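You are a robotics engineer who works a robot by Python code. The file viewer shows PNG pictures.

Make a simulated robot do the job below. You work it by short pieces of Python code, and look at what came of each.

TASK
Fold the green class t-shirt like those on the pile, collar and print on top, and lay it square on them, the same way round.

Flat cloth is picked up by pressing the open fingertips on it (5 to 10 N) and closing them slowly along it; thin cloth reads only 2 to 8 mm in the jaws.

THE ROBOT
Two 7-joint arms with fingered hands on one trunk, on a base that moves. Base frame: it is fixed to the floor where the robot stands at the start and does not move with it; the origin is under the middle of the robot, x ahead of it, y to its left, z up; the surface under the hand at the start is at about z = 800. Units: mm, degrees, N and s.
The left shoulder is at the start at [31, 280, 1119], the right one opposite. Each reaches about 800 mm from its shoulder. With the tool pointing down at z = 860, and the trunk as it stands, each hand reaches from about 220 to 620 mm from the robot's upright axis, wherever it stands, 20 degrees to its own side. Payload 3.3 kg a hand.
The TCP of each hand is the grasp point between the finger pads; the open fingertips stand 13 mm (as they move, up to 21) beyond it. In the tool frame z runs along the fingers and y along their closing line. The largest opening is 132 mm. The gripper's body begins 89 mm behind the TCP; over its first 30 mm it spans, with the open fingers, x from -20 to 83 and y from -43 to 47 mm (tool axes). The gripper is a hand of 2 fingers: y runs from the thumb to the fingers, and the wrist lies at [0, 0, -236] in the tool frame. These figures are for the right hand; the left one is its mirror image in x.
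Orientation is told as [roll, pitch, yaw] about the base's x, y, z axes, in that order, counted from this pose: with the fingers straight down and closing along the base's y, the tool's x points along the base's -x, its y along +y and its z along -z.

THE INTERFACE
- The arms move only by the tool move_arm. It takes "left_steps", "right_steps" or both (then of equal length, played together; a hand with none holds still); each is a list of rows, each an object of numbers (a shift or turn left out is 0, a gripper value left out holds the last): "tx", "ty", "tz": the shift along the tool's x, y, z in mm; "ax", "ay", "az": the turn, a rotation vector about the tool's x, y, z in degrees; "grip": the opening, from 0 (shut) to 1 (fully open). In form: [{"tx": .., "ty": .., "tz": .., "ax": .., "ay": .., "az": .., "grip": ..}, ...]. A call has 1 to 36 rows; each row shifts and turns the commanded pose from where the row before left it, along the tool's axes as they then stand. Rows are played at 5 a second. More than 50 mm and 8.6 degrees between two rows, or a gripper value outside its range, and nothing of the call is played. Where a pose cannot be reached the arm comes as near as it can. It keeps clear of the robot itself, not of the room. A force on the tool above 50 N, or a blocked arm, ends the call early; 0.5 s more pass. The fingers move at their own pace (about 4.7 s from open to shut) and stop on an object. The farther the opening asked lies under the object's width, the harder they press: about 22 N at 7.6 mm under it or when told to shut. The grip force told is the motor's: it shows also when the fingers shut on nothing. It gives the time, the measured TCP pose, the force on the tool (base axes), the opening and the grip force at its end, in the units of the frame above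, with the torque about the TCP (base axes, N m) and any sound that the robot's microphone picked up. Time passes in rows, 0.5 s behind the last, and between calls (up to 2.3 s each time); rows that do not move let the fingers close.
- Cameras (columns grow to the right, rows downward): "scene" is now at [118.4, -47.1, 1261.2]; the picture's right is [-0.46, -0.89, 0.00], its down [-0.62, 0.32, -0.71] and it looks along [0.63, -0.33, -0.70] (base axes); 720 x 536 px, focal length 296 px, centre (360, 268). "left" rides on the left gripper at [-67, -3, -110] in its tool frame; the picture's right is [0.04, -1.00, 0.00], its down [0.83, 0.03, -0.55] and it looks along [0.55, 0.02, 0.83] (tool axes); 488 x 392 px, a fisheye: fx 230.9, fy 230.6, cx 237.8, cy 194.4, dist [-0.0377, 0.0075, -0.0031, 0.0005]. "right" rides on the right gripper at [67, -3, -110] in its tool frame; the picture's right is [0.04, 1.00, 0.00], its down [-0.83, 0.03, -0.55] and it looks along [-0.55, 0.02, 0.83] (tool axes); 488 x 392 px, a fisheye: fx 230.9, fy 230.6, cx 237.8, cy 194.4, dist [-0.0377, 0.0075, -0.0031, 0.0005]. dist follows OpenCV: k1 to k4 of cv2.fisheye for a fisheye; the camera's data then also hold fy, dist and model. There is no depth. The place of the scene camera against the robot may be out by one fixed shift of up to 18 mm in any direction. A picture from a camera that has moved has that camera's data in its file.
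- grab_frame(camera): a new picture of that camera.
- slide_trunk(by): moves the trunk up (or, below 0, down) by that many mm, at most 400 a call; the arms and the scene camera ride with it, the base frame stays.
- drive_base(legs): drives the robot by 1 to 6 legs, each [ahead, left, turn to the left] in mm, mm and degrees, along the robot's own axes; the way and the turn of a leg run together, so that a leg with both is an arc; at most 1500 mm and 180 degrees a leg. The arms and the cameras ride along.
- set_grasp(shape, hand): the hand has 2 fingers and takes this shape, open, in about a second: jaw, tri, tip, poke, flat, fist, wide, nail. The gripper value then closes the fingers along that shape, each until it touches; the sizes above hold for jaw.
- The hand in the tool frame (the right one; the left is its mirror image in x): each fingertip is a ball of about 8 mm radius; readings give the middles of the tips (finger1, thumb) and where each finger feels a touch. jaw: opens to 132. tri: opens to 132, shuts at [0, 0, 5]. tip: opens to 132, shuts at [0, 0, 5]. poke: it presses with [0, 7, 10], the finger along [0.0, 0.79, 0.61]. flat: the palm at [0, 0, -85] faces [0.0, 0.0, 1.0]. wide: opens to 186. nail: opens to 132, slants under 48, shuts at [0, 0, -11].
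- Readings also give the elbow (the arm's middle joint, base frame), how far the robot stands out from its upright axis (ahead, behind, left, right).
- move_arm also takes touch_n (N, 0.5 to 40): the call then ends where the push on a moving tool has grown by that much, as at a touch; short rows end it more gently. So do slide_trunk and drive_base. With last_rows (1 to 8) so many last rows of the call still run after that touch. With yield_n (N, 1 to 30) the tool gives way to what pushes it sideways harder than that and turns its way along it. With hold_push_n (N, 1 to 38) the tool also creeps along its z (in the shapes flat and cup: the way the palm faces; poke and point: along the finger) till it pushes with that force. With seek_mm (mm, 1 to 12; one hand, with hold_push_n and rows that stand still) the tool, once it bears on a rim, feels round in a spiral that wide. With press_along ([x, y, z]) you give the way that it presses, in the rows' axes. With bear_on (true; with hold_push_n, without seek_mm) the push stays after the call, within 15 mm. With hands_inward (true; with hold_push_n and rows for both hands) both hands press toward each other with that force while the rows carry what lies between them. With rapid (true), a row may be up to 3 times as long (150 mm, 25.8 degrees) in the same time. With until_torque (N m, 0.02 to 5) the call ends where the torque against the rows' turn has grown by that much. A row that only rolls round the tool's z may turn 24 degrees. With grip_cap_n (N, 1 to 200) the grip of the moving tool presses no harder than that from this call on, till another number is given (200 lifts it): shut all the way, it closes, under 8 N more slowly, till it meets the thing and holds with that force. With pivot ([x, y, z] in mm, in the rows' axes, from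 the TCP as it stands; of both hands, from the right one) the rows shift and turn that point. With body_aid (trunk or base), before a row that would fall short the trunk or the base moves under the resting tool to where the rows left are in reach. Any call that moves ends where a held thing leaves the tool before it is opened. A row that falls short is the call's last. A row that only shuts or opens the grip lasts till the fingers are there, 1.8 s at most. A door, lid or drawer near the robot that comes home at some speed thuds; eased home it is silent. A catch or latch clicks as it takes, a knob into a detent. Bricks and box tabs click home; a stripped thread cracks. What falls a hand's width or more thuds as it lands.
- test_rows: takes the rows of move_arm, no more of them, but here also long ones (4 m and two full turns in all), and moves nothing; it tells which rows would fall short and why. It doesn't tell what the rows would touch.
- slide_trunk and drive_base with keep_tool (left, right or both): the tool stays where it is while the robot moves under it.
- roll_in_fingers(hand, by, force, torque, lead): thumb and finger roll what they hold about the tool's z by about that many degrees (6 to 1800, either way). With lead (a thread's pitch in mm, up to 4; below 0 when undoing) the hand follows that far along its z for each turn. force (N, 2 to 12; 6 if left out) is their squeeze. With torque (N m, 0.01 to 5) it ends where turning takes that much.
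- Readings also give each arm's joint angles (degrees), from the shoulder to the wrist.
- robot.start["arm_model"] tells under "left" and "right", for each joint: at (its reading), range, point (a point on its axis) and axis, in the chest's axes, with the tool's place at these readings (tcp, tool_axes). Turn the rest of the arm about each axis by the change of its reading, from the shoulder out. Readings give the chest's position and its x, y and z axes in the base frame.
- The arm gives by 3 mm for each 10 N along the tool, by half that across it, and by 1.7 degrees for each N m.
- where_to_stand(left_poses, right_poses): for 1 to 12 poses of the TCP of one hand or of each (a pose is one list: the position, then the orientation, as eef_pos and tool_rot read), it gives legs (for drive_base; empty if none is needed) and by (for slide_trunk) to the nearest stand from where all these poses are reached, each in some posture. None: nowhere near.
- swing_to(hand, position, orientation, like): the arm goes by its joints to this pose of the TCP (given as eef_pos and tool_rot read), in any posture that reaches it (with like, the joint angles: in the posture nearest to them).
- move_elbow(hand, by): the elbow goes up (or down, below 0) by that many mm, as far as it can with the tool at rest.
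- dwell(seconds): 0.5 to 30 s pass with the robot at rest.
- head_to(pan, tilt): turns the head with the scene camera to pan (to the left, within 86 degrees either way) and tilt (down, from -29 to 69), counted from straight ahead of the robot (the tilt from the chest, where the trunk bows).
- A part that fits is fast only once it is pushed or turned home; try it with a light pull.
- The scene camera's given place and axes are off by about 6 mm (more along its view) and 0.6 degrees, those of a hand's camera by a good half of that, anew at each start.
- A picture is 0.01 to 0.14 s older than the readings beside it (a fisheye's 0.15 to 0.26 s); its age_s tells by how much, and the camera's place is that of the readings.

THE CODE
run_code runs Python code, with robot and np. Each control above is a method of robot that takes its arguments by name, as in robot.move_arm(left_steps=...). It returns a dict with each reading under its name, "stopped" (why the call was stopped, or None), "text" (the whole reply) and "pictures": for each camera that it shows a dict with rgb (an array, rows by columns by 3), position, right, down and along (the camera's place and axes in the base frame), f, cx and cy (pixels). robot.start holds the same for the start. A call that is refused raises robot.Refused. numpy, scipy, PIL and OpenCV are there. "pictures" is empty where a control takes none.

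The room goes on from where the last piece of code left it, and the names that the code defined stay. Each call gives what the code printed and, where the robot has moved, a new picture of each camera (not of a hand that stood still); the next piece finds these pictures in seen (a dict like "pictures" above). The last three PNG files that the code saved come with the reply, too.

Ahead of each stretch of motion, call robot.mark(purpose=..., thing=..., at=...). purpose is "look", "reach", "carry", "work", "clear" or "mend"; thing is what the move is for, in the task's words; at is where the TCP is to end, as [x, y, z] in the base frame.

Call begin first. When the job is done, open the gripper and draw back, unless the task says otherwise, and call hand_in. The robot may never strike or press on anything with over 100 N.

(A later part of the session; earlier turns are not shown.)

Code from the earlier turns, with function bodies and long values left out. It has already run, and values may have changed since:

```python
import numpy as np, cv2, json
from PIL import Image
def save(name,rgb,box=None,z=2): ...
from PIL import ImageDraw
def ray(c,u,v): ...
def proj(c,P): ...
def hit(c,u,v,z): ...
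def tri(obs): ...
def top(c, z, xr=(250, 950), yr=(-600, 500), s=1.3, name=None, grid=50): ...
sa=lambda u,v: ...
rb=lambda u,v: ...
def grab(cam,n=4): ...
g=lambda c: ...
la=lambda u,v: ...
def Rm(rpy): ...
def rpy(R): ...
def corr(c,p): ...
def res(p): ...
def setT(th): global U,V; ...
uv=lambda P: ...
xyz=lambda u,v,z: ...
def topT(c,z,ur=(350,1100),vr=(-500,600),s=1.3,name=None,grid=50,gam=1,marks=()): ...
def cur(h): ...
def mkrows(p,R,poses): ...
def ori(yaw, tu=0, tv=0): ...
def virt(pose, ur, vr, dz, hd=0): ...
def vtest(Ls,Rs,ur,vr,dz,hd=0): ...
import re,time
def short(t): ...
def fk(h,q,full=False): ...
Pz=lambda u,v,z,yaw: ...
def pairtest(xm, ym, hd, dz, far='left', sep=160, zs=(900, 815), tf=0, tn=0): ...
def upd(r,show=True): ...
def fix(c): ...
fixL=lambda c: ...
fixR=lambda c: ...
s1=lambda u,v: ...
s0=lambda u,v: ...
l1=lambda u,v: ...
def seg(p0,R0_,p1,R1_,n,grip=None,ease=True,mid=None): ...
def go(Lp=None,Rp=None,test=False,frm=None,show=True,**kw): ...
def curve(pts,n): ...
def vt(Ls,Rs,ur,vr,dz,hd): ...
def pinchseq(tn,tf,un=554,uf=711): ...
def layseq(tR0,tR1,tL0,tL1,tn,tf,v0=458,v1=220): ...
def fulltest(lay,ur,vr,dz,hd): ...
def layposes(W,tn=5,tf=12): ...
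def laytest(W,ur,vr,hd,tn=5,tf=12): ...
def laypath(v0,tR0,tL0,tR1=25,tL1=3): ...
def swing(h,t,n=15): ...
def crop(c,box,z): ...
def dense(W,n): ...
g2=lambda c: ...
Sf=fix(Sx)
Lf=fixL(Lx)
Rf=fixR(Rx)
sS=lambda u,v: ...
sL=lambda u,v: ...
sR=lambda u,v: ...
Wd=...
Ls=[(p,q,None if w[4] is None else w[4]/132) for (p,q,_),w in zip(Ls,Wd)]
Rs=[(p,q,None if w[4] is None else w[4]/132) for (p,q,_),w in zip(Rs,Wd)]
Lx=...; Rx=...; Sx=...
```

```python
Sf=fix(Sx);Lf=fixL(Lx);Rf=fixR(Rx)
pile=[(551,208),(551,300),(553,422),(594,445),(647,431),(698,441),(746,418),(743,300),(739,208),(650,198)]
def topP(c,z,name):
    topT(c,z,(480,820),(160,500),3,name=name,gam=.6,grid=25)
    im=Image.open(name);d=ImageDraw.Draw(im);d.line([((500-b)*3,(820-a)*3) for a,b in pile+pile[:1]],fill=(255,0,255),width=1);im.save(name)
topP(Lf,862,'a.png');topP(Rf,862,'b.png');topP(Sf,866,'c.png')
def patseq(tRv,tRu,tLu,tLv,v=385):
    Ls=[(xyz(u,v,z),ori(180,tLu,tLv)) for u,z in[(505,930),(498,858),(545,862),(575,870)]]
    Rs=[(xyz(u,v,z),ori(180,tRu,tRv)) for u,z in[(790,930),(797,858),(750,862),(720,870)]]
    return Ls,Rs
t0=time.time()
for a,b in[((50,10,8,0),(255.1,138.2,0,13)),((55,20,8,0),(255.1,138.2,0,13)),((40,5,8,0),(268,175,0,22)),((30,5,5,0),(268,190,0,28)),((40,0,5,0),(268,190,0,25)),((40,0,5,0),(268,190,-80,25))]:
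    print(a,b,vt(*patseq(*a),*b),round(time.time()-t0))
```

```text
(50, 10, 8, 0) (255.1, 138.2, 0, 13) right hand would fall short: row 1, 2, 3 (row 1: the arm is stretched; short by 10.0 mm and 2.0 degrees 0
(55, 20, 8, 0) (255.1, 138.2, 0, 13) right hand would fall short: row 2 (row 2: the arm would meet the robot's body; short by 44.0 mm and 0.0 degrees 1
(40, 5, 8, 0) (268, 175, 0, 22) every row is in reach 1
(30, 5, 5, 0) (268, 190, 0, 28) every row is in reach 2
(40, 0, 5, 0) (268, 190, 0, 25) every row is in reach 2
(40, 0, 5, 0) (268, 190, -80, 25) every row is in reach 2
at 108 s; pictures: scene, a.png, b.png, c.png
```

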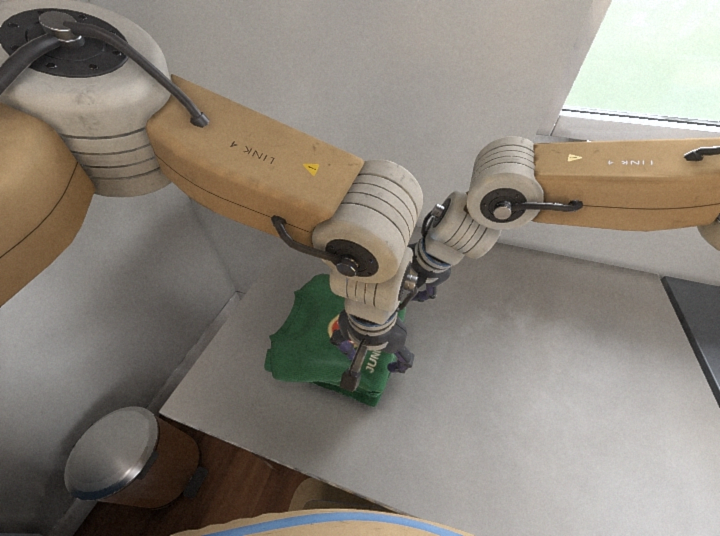

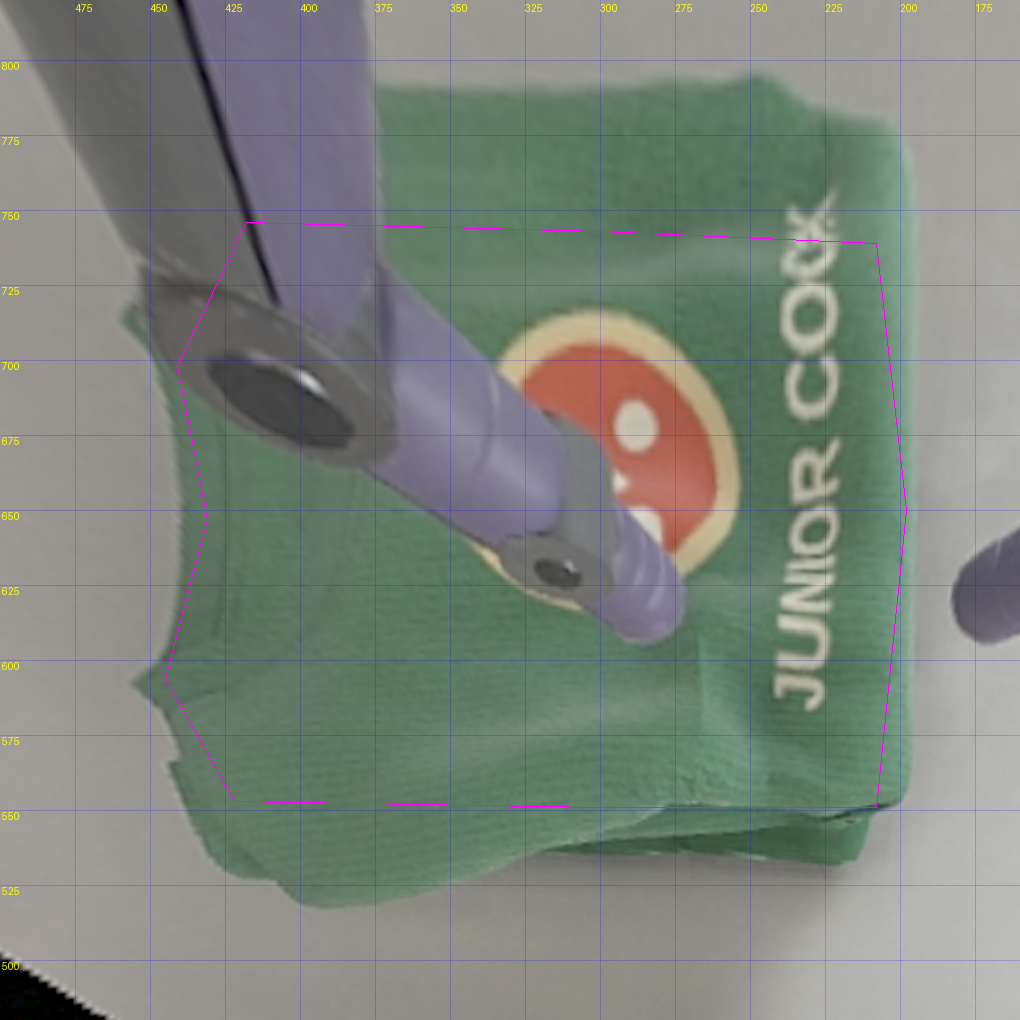

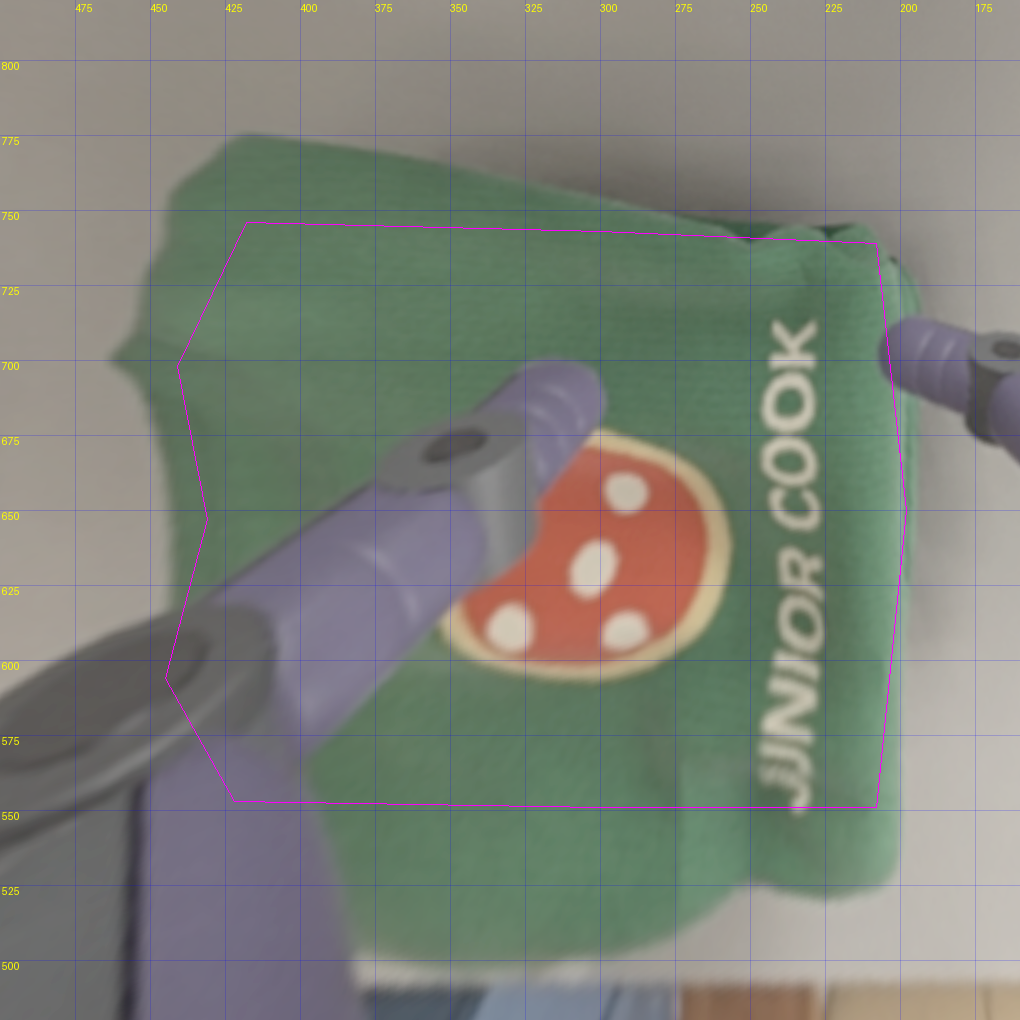

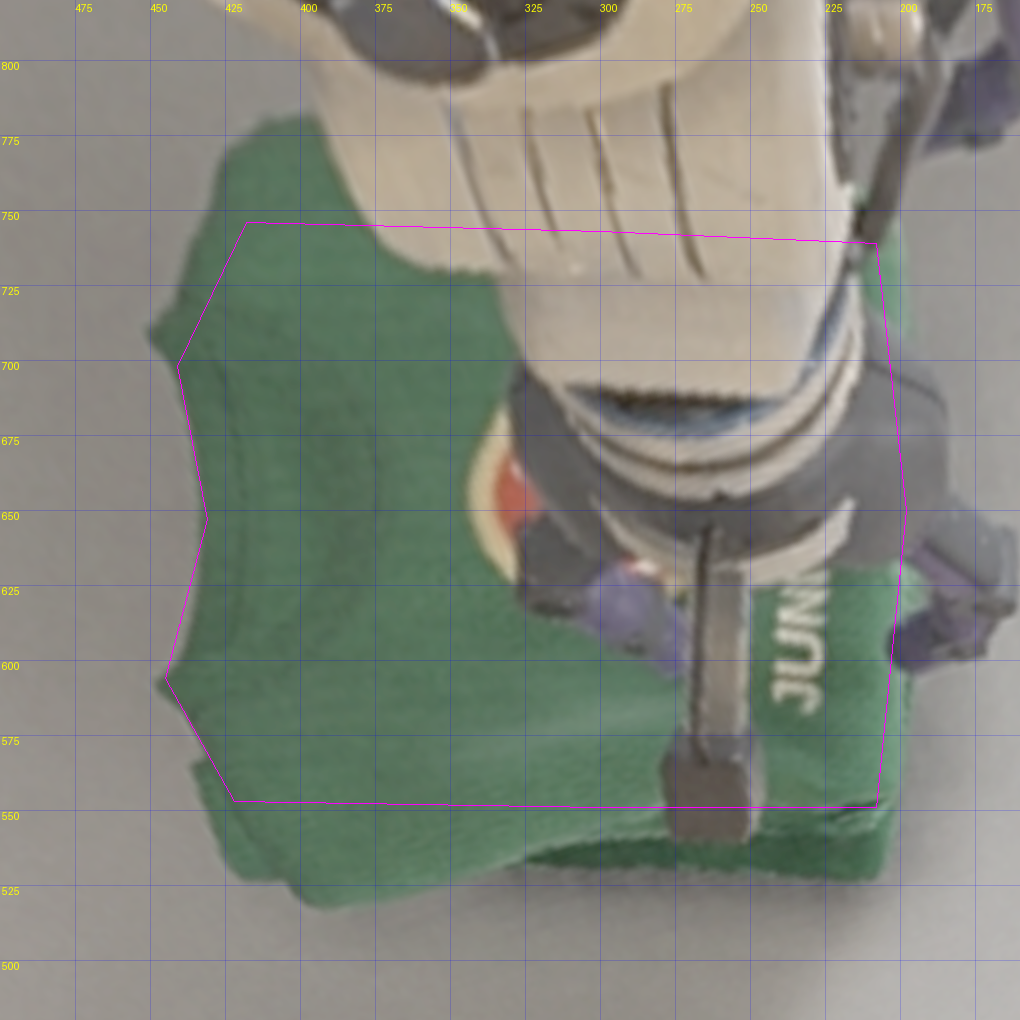

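```python
print('pedal',uv(hit(Sf,207,472,30)).round(0),uv(hit(Sf,190,497,30)).round(0),'bin',uv(hit(Sf,200,455,30)).round(0))
t=vt(*patseq(35,2,5,30,v=395),265,185,0,24);print(t)
if 'every row' in t:
    robot.mark(purpose='mend',thing='green class t-shirt',at=xyz(497,392,856).round().tolist())
    d=np.array([265-255.1,185-138.2]);a=np.radians(18.5)
    r=upd(robot.drive_base(legs=[[float(d@[np.cos(a),np.sin(a)]),float(d@[-np.sin(a),np.cos(a)]),11]]))
    Lp=seg(*cur('left'),xyz(496,392,858),ori(180,5,30),12,0.04,mid=xyz(488,392,945));Rp=seg(*cur('right'),xyz(798,398,860),ori(180,2,35),12,0.04,mid=xyz(812,398,965))
    for ps in(Lp,Rp):print([uv(p[0]).round(0).tolist() for p in ps])
    go(Lp,Rp,test=True)
```

```text
pedal [352. 797.  30.] [268. 807.  30.] bin [391. 859.  30.]
left hand would fall short: row 1, 2, 3, 4 (row 1: the arm would meet the robot's body; short by 51.0 mm and 19.0 degrees
at 108 s; pictures: scene
```

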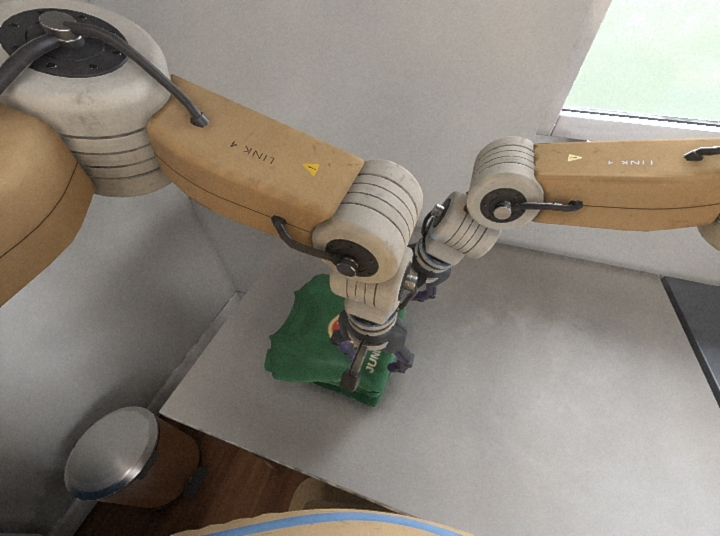

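```python
a_,b_=patseq(35,2,5,0,v=398);a_,_=patseq(35,2,5,0,v=368)
t=vt(a_,b_,265,185,0,24);print(t)
if 'every row' in t:
    robot.mark(purpose='mend',thing='green class t-shirt',at=xyz(497,368,858).round().tolist())
    d=np.array([265-255.1,185-138.2]);a=np.radians(18.5)
    r=upd(robot.drive_base(legs=[[float(d@[np.cos(a),np.sin(a)]),float(d@[-np.sin(a),np.cos(a)]),11]]))
    Lp=seg(*cur('left'),xyz(497,368,858),ori(180,5,0),12,40/132,mid=xyz(488,368,945));Rp=seg(*cur('right'),xyz(798,398,860),ori(180,2,35),12,0.04,mid=xyz(822,398,975))
    for ps in(Lp,Rp):print([uv(p[0]).round(0).tolist() for p in ps])
    go(Lp,Rp,test=True)
```

```text
every row is in reach
stopped: None clock 109.3
left uvz [555.  335.9 947.1] rot [0.0, 4.7, 177.3] F [0.2 0.3 0. ] w 52.6 gf 0.0 tips [[0.8, 33.0, 5.0], [0.3, -34.6, 3.9]] q [102.7, -8.8, -110.4, 98.0, -66.6, 4.0, 93.4]
right uvz [707.  363.1 947.8] rot [-20.3, 11.9, 175.3] F [-0.1  0.2 -0.2] w 51.1 gf 0.1 tips [[-0.7, 34.5, 5.7], [-0.1, -33.7, 5.2]] q [93.1, 7.0, -106.1, 82.9, -54.3, -7.6, -91.5]
robot uv [270.  185.4] hd 24.3 chest [312.5, 118.3, 1278.0]
[[548.0, 339.0, 947.0], [540.0, 343.0, 945.0], [531.0, 348.0, 943.0], [522.0, 352.0, 938.0], [514.0, 356.0, 932.0], [507.0, 360.0, 924.0], [502.0, 363.0, 914.0], [498.0, 365.0, 902.0], [496.0, 367.0, 890.0], [496.0, 368.0, 878.0], [496.0, 368.0, 867.0], [497.0, 368.0, 858.0]]
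[[718.0, 367.0, 950.0], [733.0, 371.0, 952.0], [748.0, 376.0, 953.0], [763.0, 381.0, 951.0], [776.0, 385.0, 947.0], [787.0, 389.0, 939.0], [795.0, 393.0, 929.0], [800.0, 395.0, 916.0], [802.0, 397.0, 901.0], [802.0, 397.0, 886.0], [800.0, 398.0, 871.0], [798.0, 398.0, 860.0]]
every row is in reach
at 109 s; pictures: scene, right, left
```

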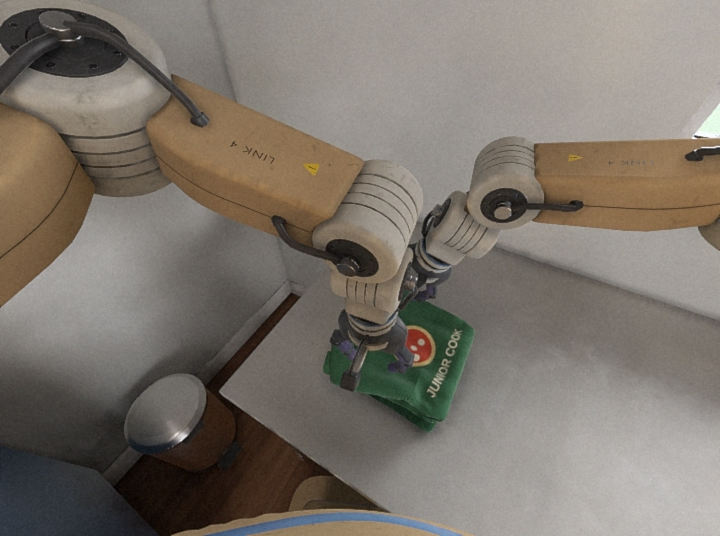

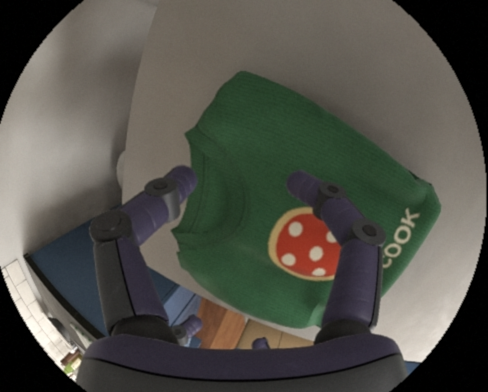

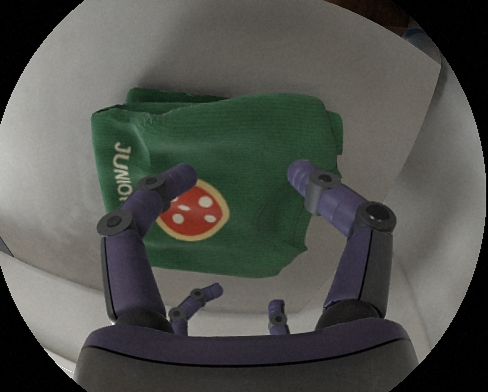

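```python
r=go(Lp,Rp)
Lx=grab('left',6);Rx=grab('right',6);Sx=grab('scene',6)
save('a.png',g2(Sx),(295,280,495,450),6);save('b.png',g2(Lx),(60,110,400,345),4);save('c.png',g2(Rx),(110,110,430,345),4)
```

```text
stopped: None clock 112.8
left uvz [496.9 368.  857.8] rot [-0.3, 5.1, 165.7] F [ 0.3  0.2 -0.1] w 39.2 gf 0.0 tips [[0.2, 27.5, 5.6], [0.1, -29.0, 5.0]] q [91.6, -3.0, -121.5, 108.5, -59.3, -13.9, 84.2]
right uvz [798.8 396.5 860.4] rot [-34.8, 1.9, 165.5] F [ 0.2  0.4 -0.3] w 5.2 gf 0.1 tips [[0.7, 10.1, 4.7], [0.3, -10.3, 5.0]] q [74.9, -2.1, -110.7, 30.7, -32.2, 20.9, -109.5]
robot uv [270.  185.2] hd 24.2 chest [312.4, 117.7, 1277.7]
  > left joints allow a turn about the tool's z of: [170.0, -90.0]
  > right joints allow a turn about the tool's z of: [300.0, -100.0]
at 113 s; pictures: scene, right, left, a.png, b.png, c.png
```

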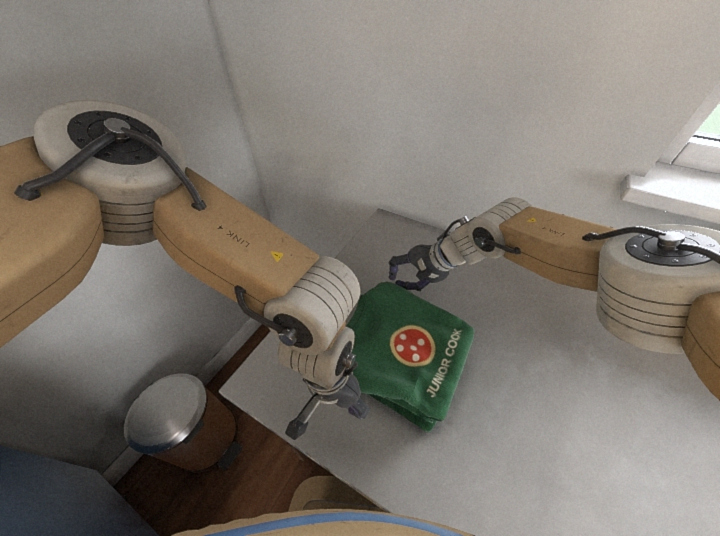

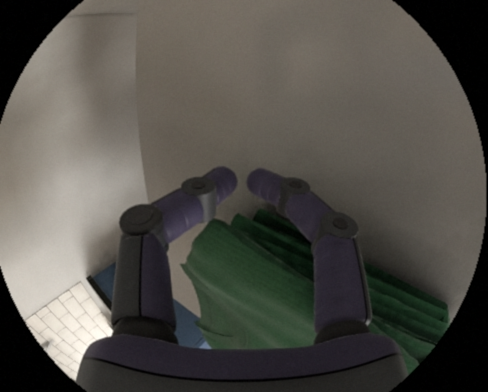

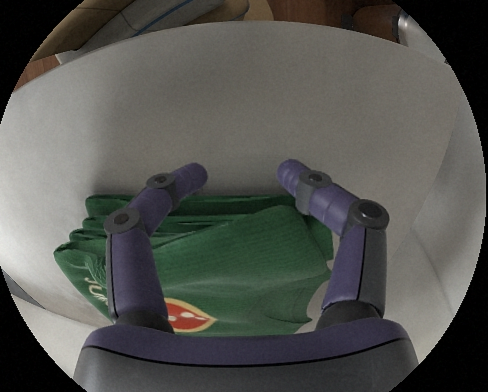

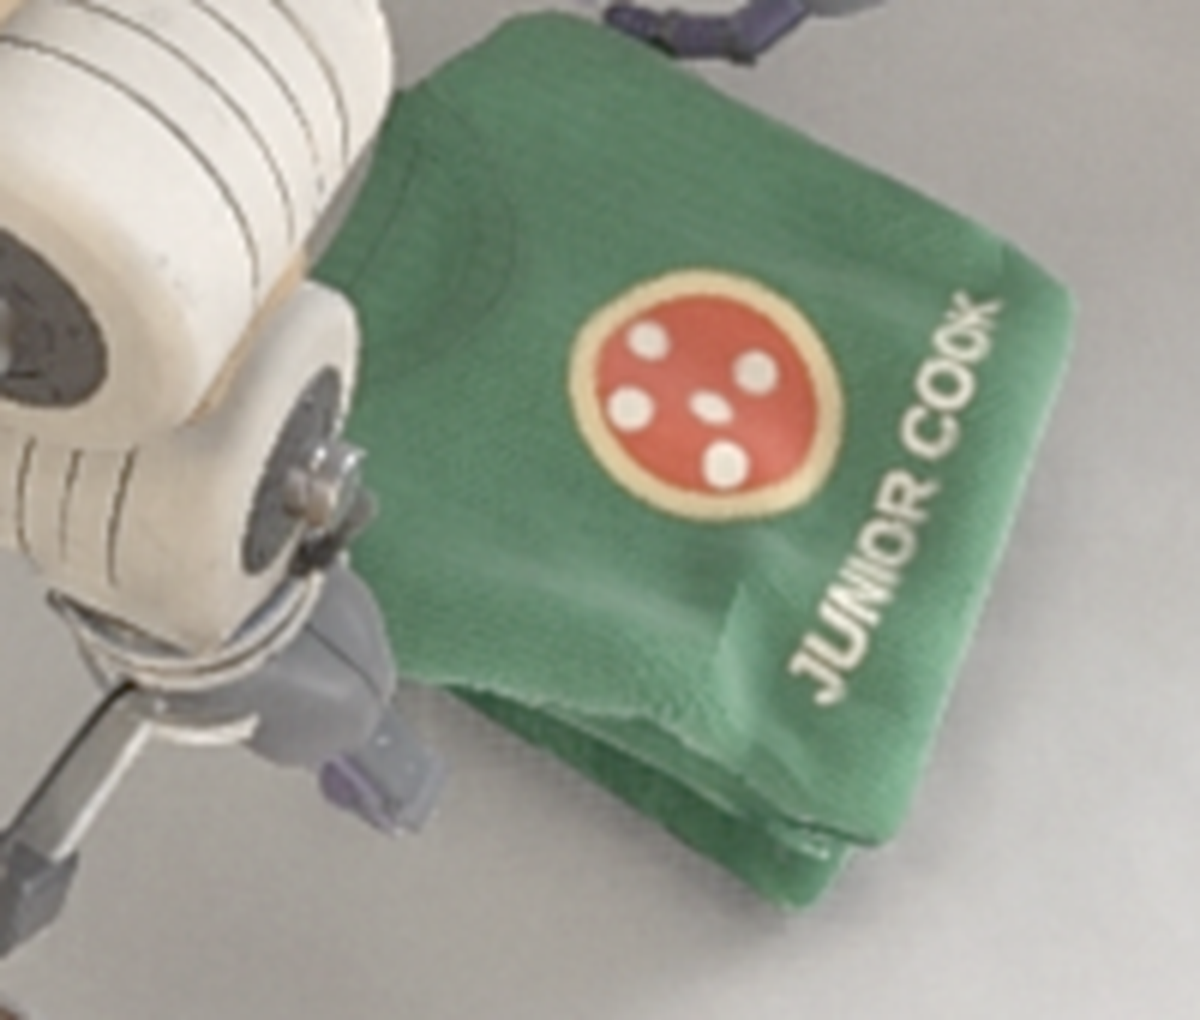

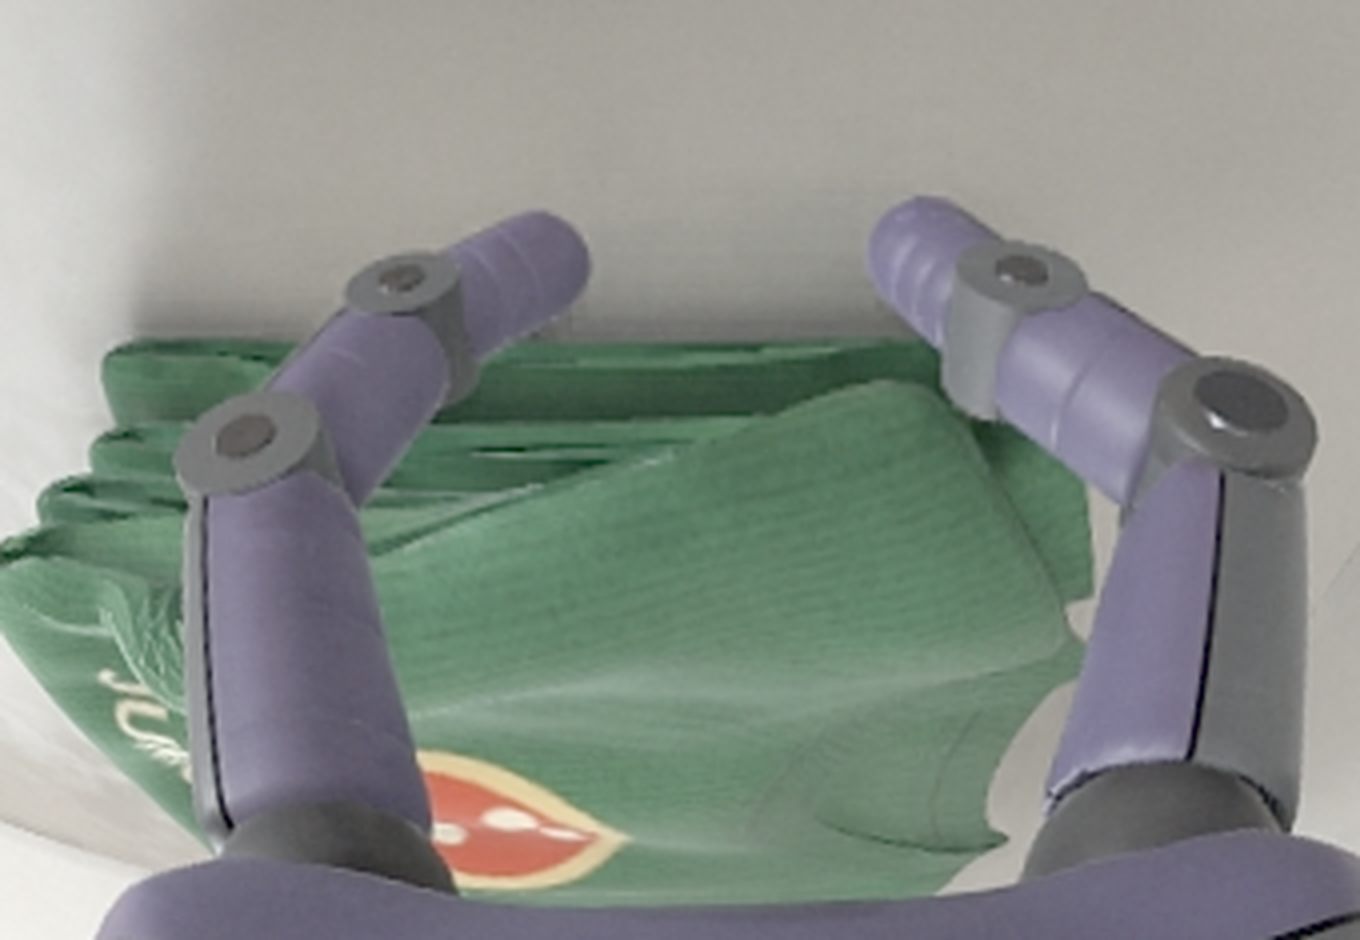

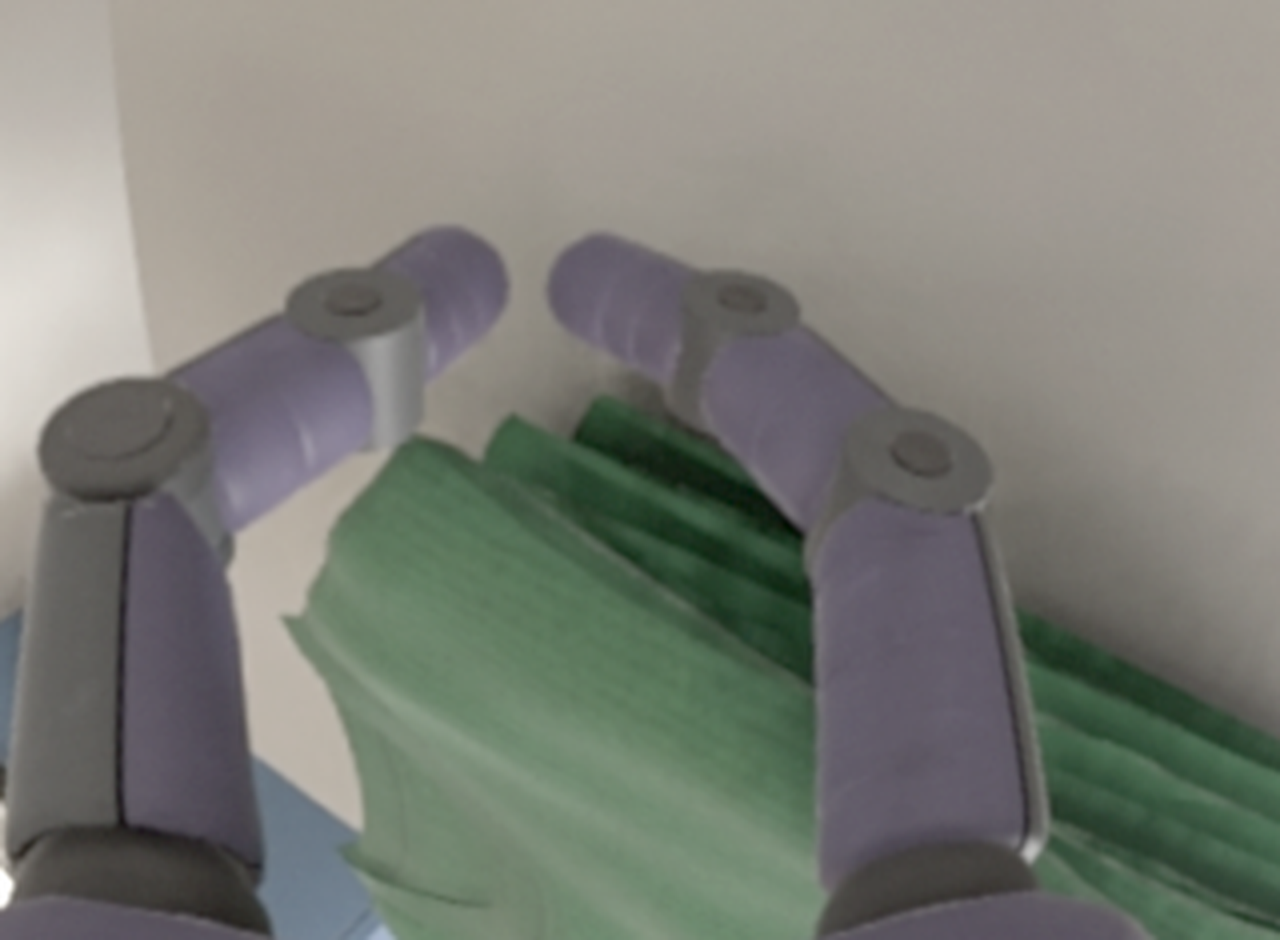

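```python
def atu(c,p,u):
    d=ray(c,*p);t=(u-c['position']@U)/(d@U);return uv(c['position']+t*d).round(0)
Lg=fixL(Lx);Rg=fixR(Rx)
print('near top',atu(Lg,(60+895/4,110+382/4),518),atu(Lg,(60+700/4,110+442/4),527),'hem',atu(Lg,(60+1050/4,110+440/4),529),atu(Lg,(60+1000/4,110+422/4),529))
print('far top',atu(Rg,(110+415/4,110+435/4),776),atu(Rg,(110+470/4,110+455/4),775),atu(Rg,(110+650/4,110+580/4),766),'hem',atu(Rg,(110+512/4,110+415/4),765),atu(Rg,(110+512/4,110+415/4),755),'pile',atu(Rg,(110+603/4,110+398/4),746))
print(uv(tri([(Lg,60+895/4,110+382/4),(Lf,170+1050/4.5,70+62/4.5)])[0]),uv(tri([(Rg,110+415/4,110+435/4),(Rf,90+135/4.5,90+38/4.5)])[0]))
```

```text
near top [518. 394. 857.] [527. 364. 859.] hem [529. 421. 861.] [529. 414. 856.]
far top [776. 407. 872.] [775. 398. 870.] [766. 368. 868.] hem [765. 406. 847.] [755. 414. 835.] pile [746. 408. 808.]
[518.95286307 394.35287116 855.013414  ] [774.24050516 407.75940456 869.98880682]
at 113 s; pictures: none, as the robot has not moved
```

```python
WLp=[(502,368,858),(508,368,858),(514,368,858),(520,368,858.5),(526,368,859.5),(532,368,861),(538,368,863),(543,368,866)]
WRp=[(797,393,869),(792,391,876),(786,390,878),(779,390,878),(773,390,878),(767,390,878),(761,390,878),(755,390,878)]
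Lp=[(xyz(*w),ori(180,5,0),None) for w in WLp];Rp=[(xyz(*w),ori(180,2,35),None) for w in WRp]
def look():
    global Lx,Rx,Sx
    Lx=grab('left',6);Rx=grab('right',6);Sx=grab('scene',6)
    save('a.png',g2(Sx),(295,265,495,450),5.5);save('b.png',g2(Lx),(60,110,400,345),3.6);save('c.png',g2(Rx),(110,110,430,345),3.6)
if 'every row' in go(Lp,Rp,test=True):
    robot.mark(purpose='mend',thing='green class t-shirt',at=xyz(560,368,871).round().tolist())
    r=go(Lp,Rp);look()
```

```text
every row is in reach
stopped: None clock 114.9
left uvz [541.8 367.6 866.3] rot [0.3, 4.7, 166.5] F [-4.9  0.1  0.8] w 39.8 gf 0.0 tips [[-0.4, 28.1, 5.3], [0.1, -29.0, 5.0]] q [92.5, -4.0, -119.9, 97.3, -58.6, -6.3, 76.3]
right uvz [754.1 389.6 880.1] rot [-35.3, 2.0, 165.5] F [ 2.  -0.7  3.2] w 5.0 gf 0.1 tips [[0.6, 8.1, 3.8], [0.3, -10.3, 5.0]] q [77.1, 9.7, -103.8, 60.6, -34.7, 2.8, -104.3]
robot uv [269.9 185.2] hd 24.2 chest [311.5, 117.5, 1277.8]
  > left_touch: [[5.5, 27.0, 14.3], -]
  > left joints allow a turn about the tool's z of: [140.0, -100.0]
  > right joints allow a turn about the tool's z of: [320.0, -100.0]
at 115 s; pictures: scene, right, left, a.png, b.png, c.png
```

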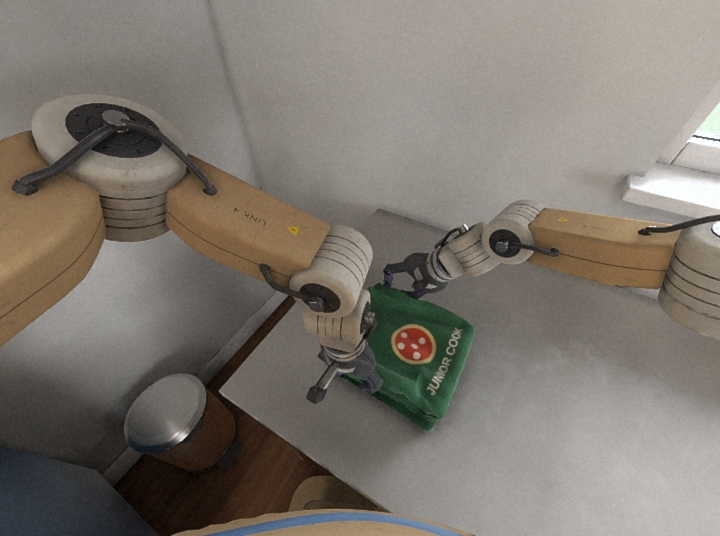

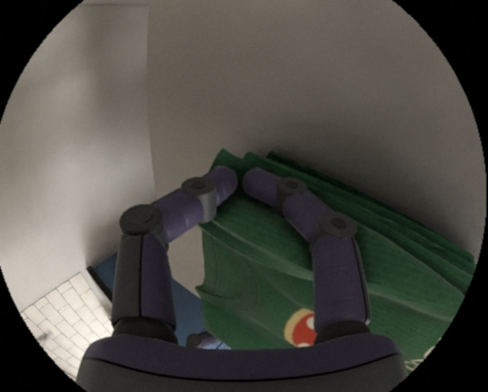

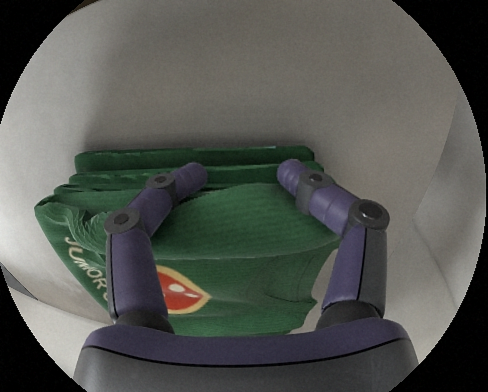

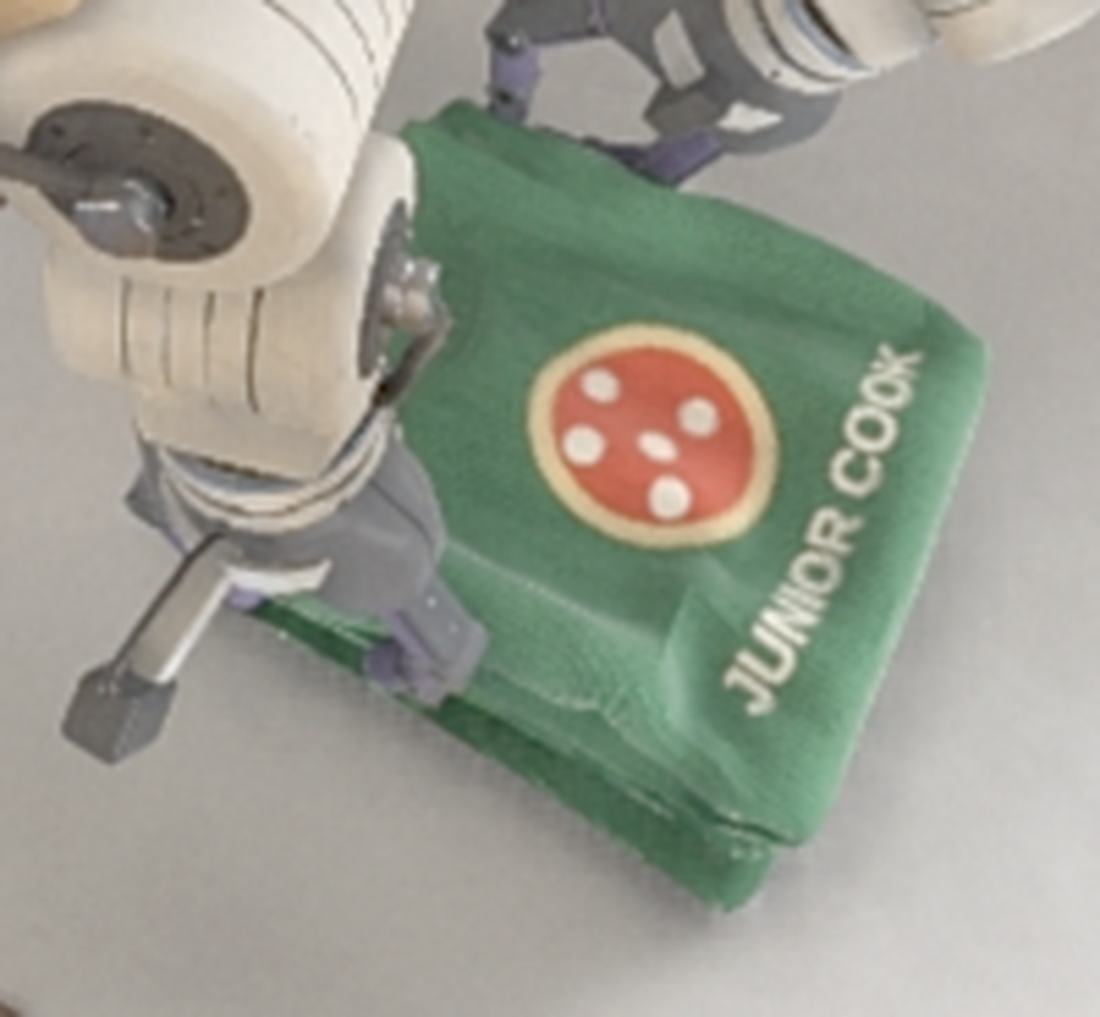

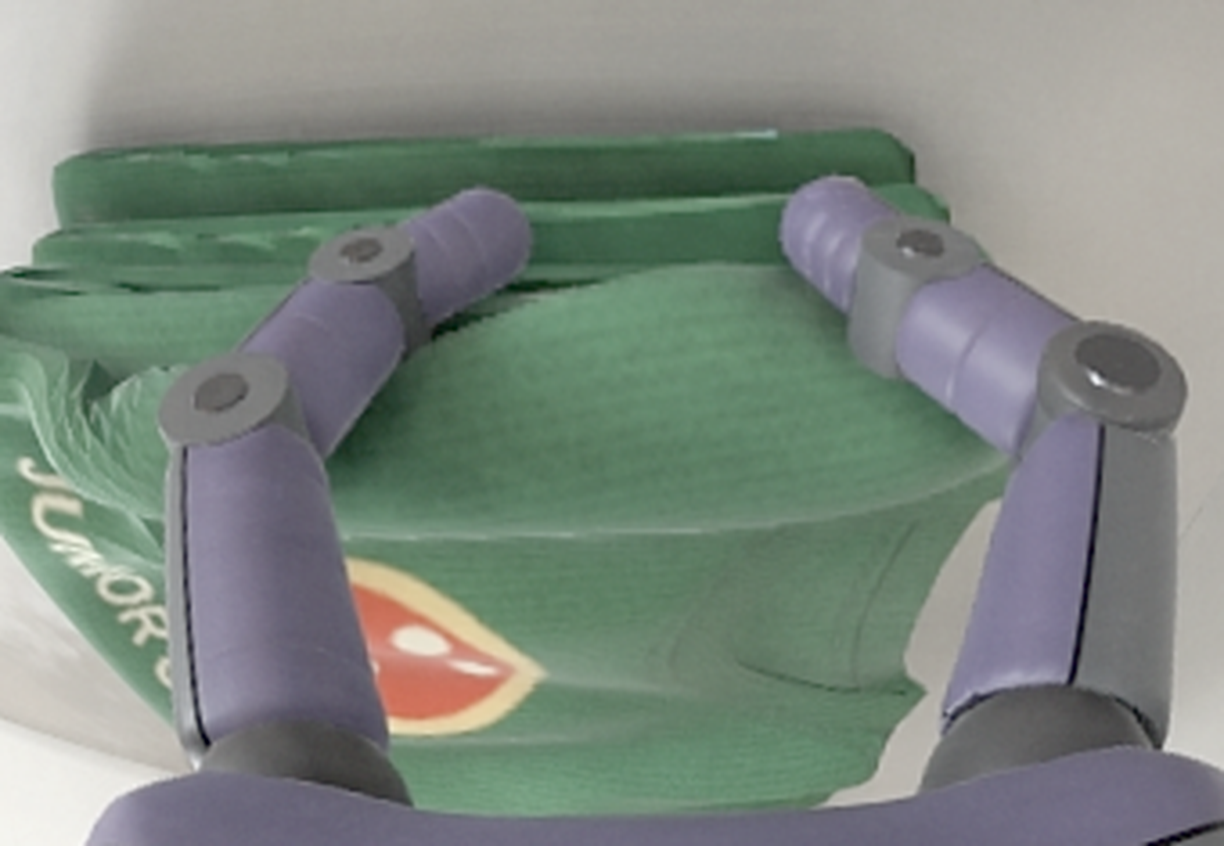

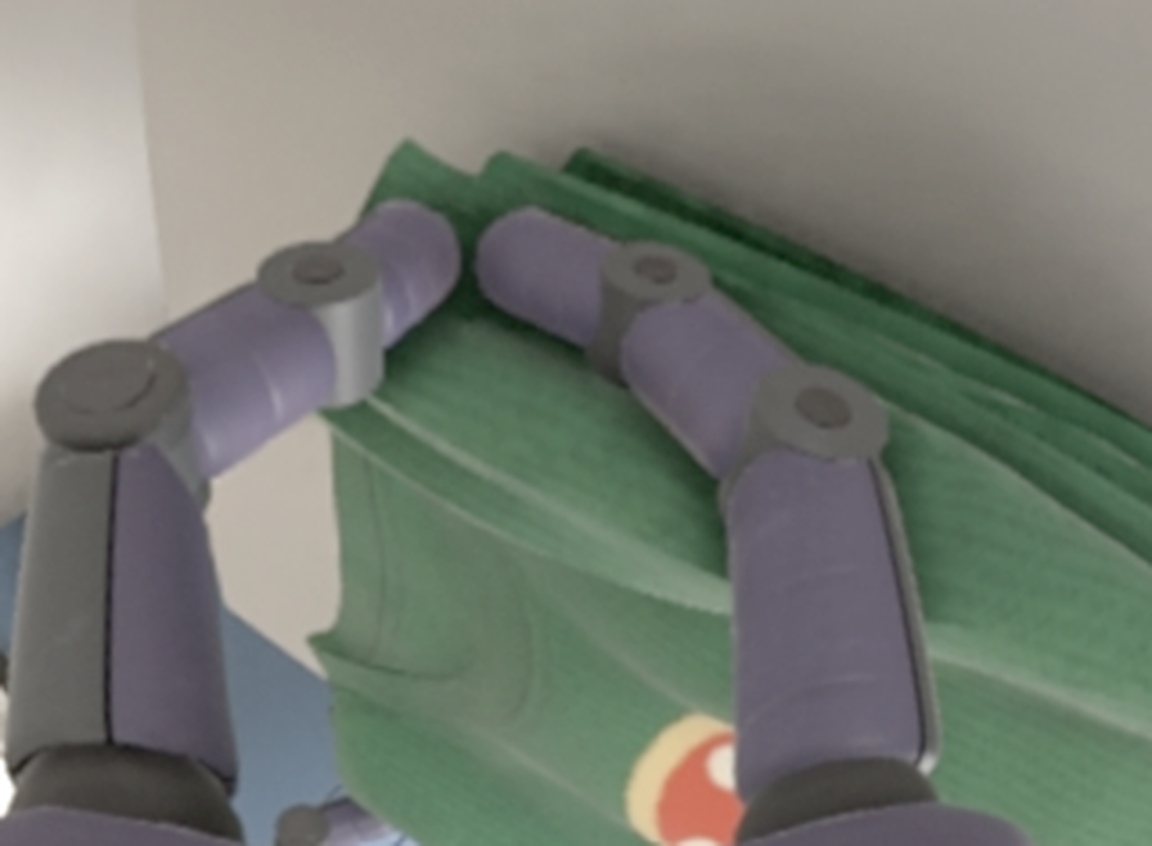

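```python
WLp=[(538,368,866),(532,368,866),(525,368,866),(518,368,866),(512,368,866)]
WRp=[(759,390,881),(765,390,881),(772,390,881),(779,390,881),(785,390,881)]
Lp=[(xyz(*w),ori(180,5,0),None) for w in WLp];Rp=[(xyz(*w),ori(180,2,35),None) for w in WRp]
r=go(Lp,Rp);look()
```

```text
stopped: None clock 117.3
left uvz [513.4 368.4 865.2] rot [-0.1, 5.3, 165.7] F [ 0.3 -0.  -0.2] w 39.8 gf 0.0 tips [[-0.4, 28.1, 5.3], [-0.4, -27.8, 5.0]] q [92.2, -2.6, -119.9, 105.6, -59.9, -11.6, 81.4]
right uvz [785.6 391.1 879. ] rot [-35.0, 1.7, 165.3] F [ 0.4 -0.2 -0.2] w 5.8 gf 0.0 tips [[0.2, 11.8, 6.2], [0.3, -10.3, 5.0]] q [77.5, 5.4, -105.7, 47.4, -34.8, 11.6, -107.5]
robot uv [270.  185.2] hd 24.2 chest [312.5, 117.7, 1277.7]
  > left joints allow a turn about the tool's z of: [170.0, -100.0]
  > right joints allow a turn about the tool's z of: [350.0, -100.0]
at 117 s; pictures: scene, right, left, a.png, b.png, c.png
```

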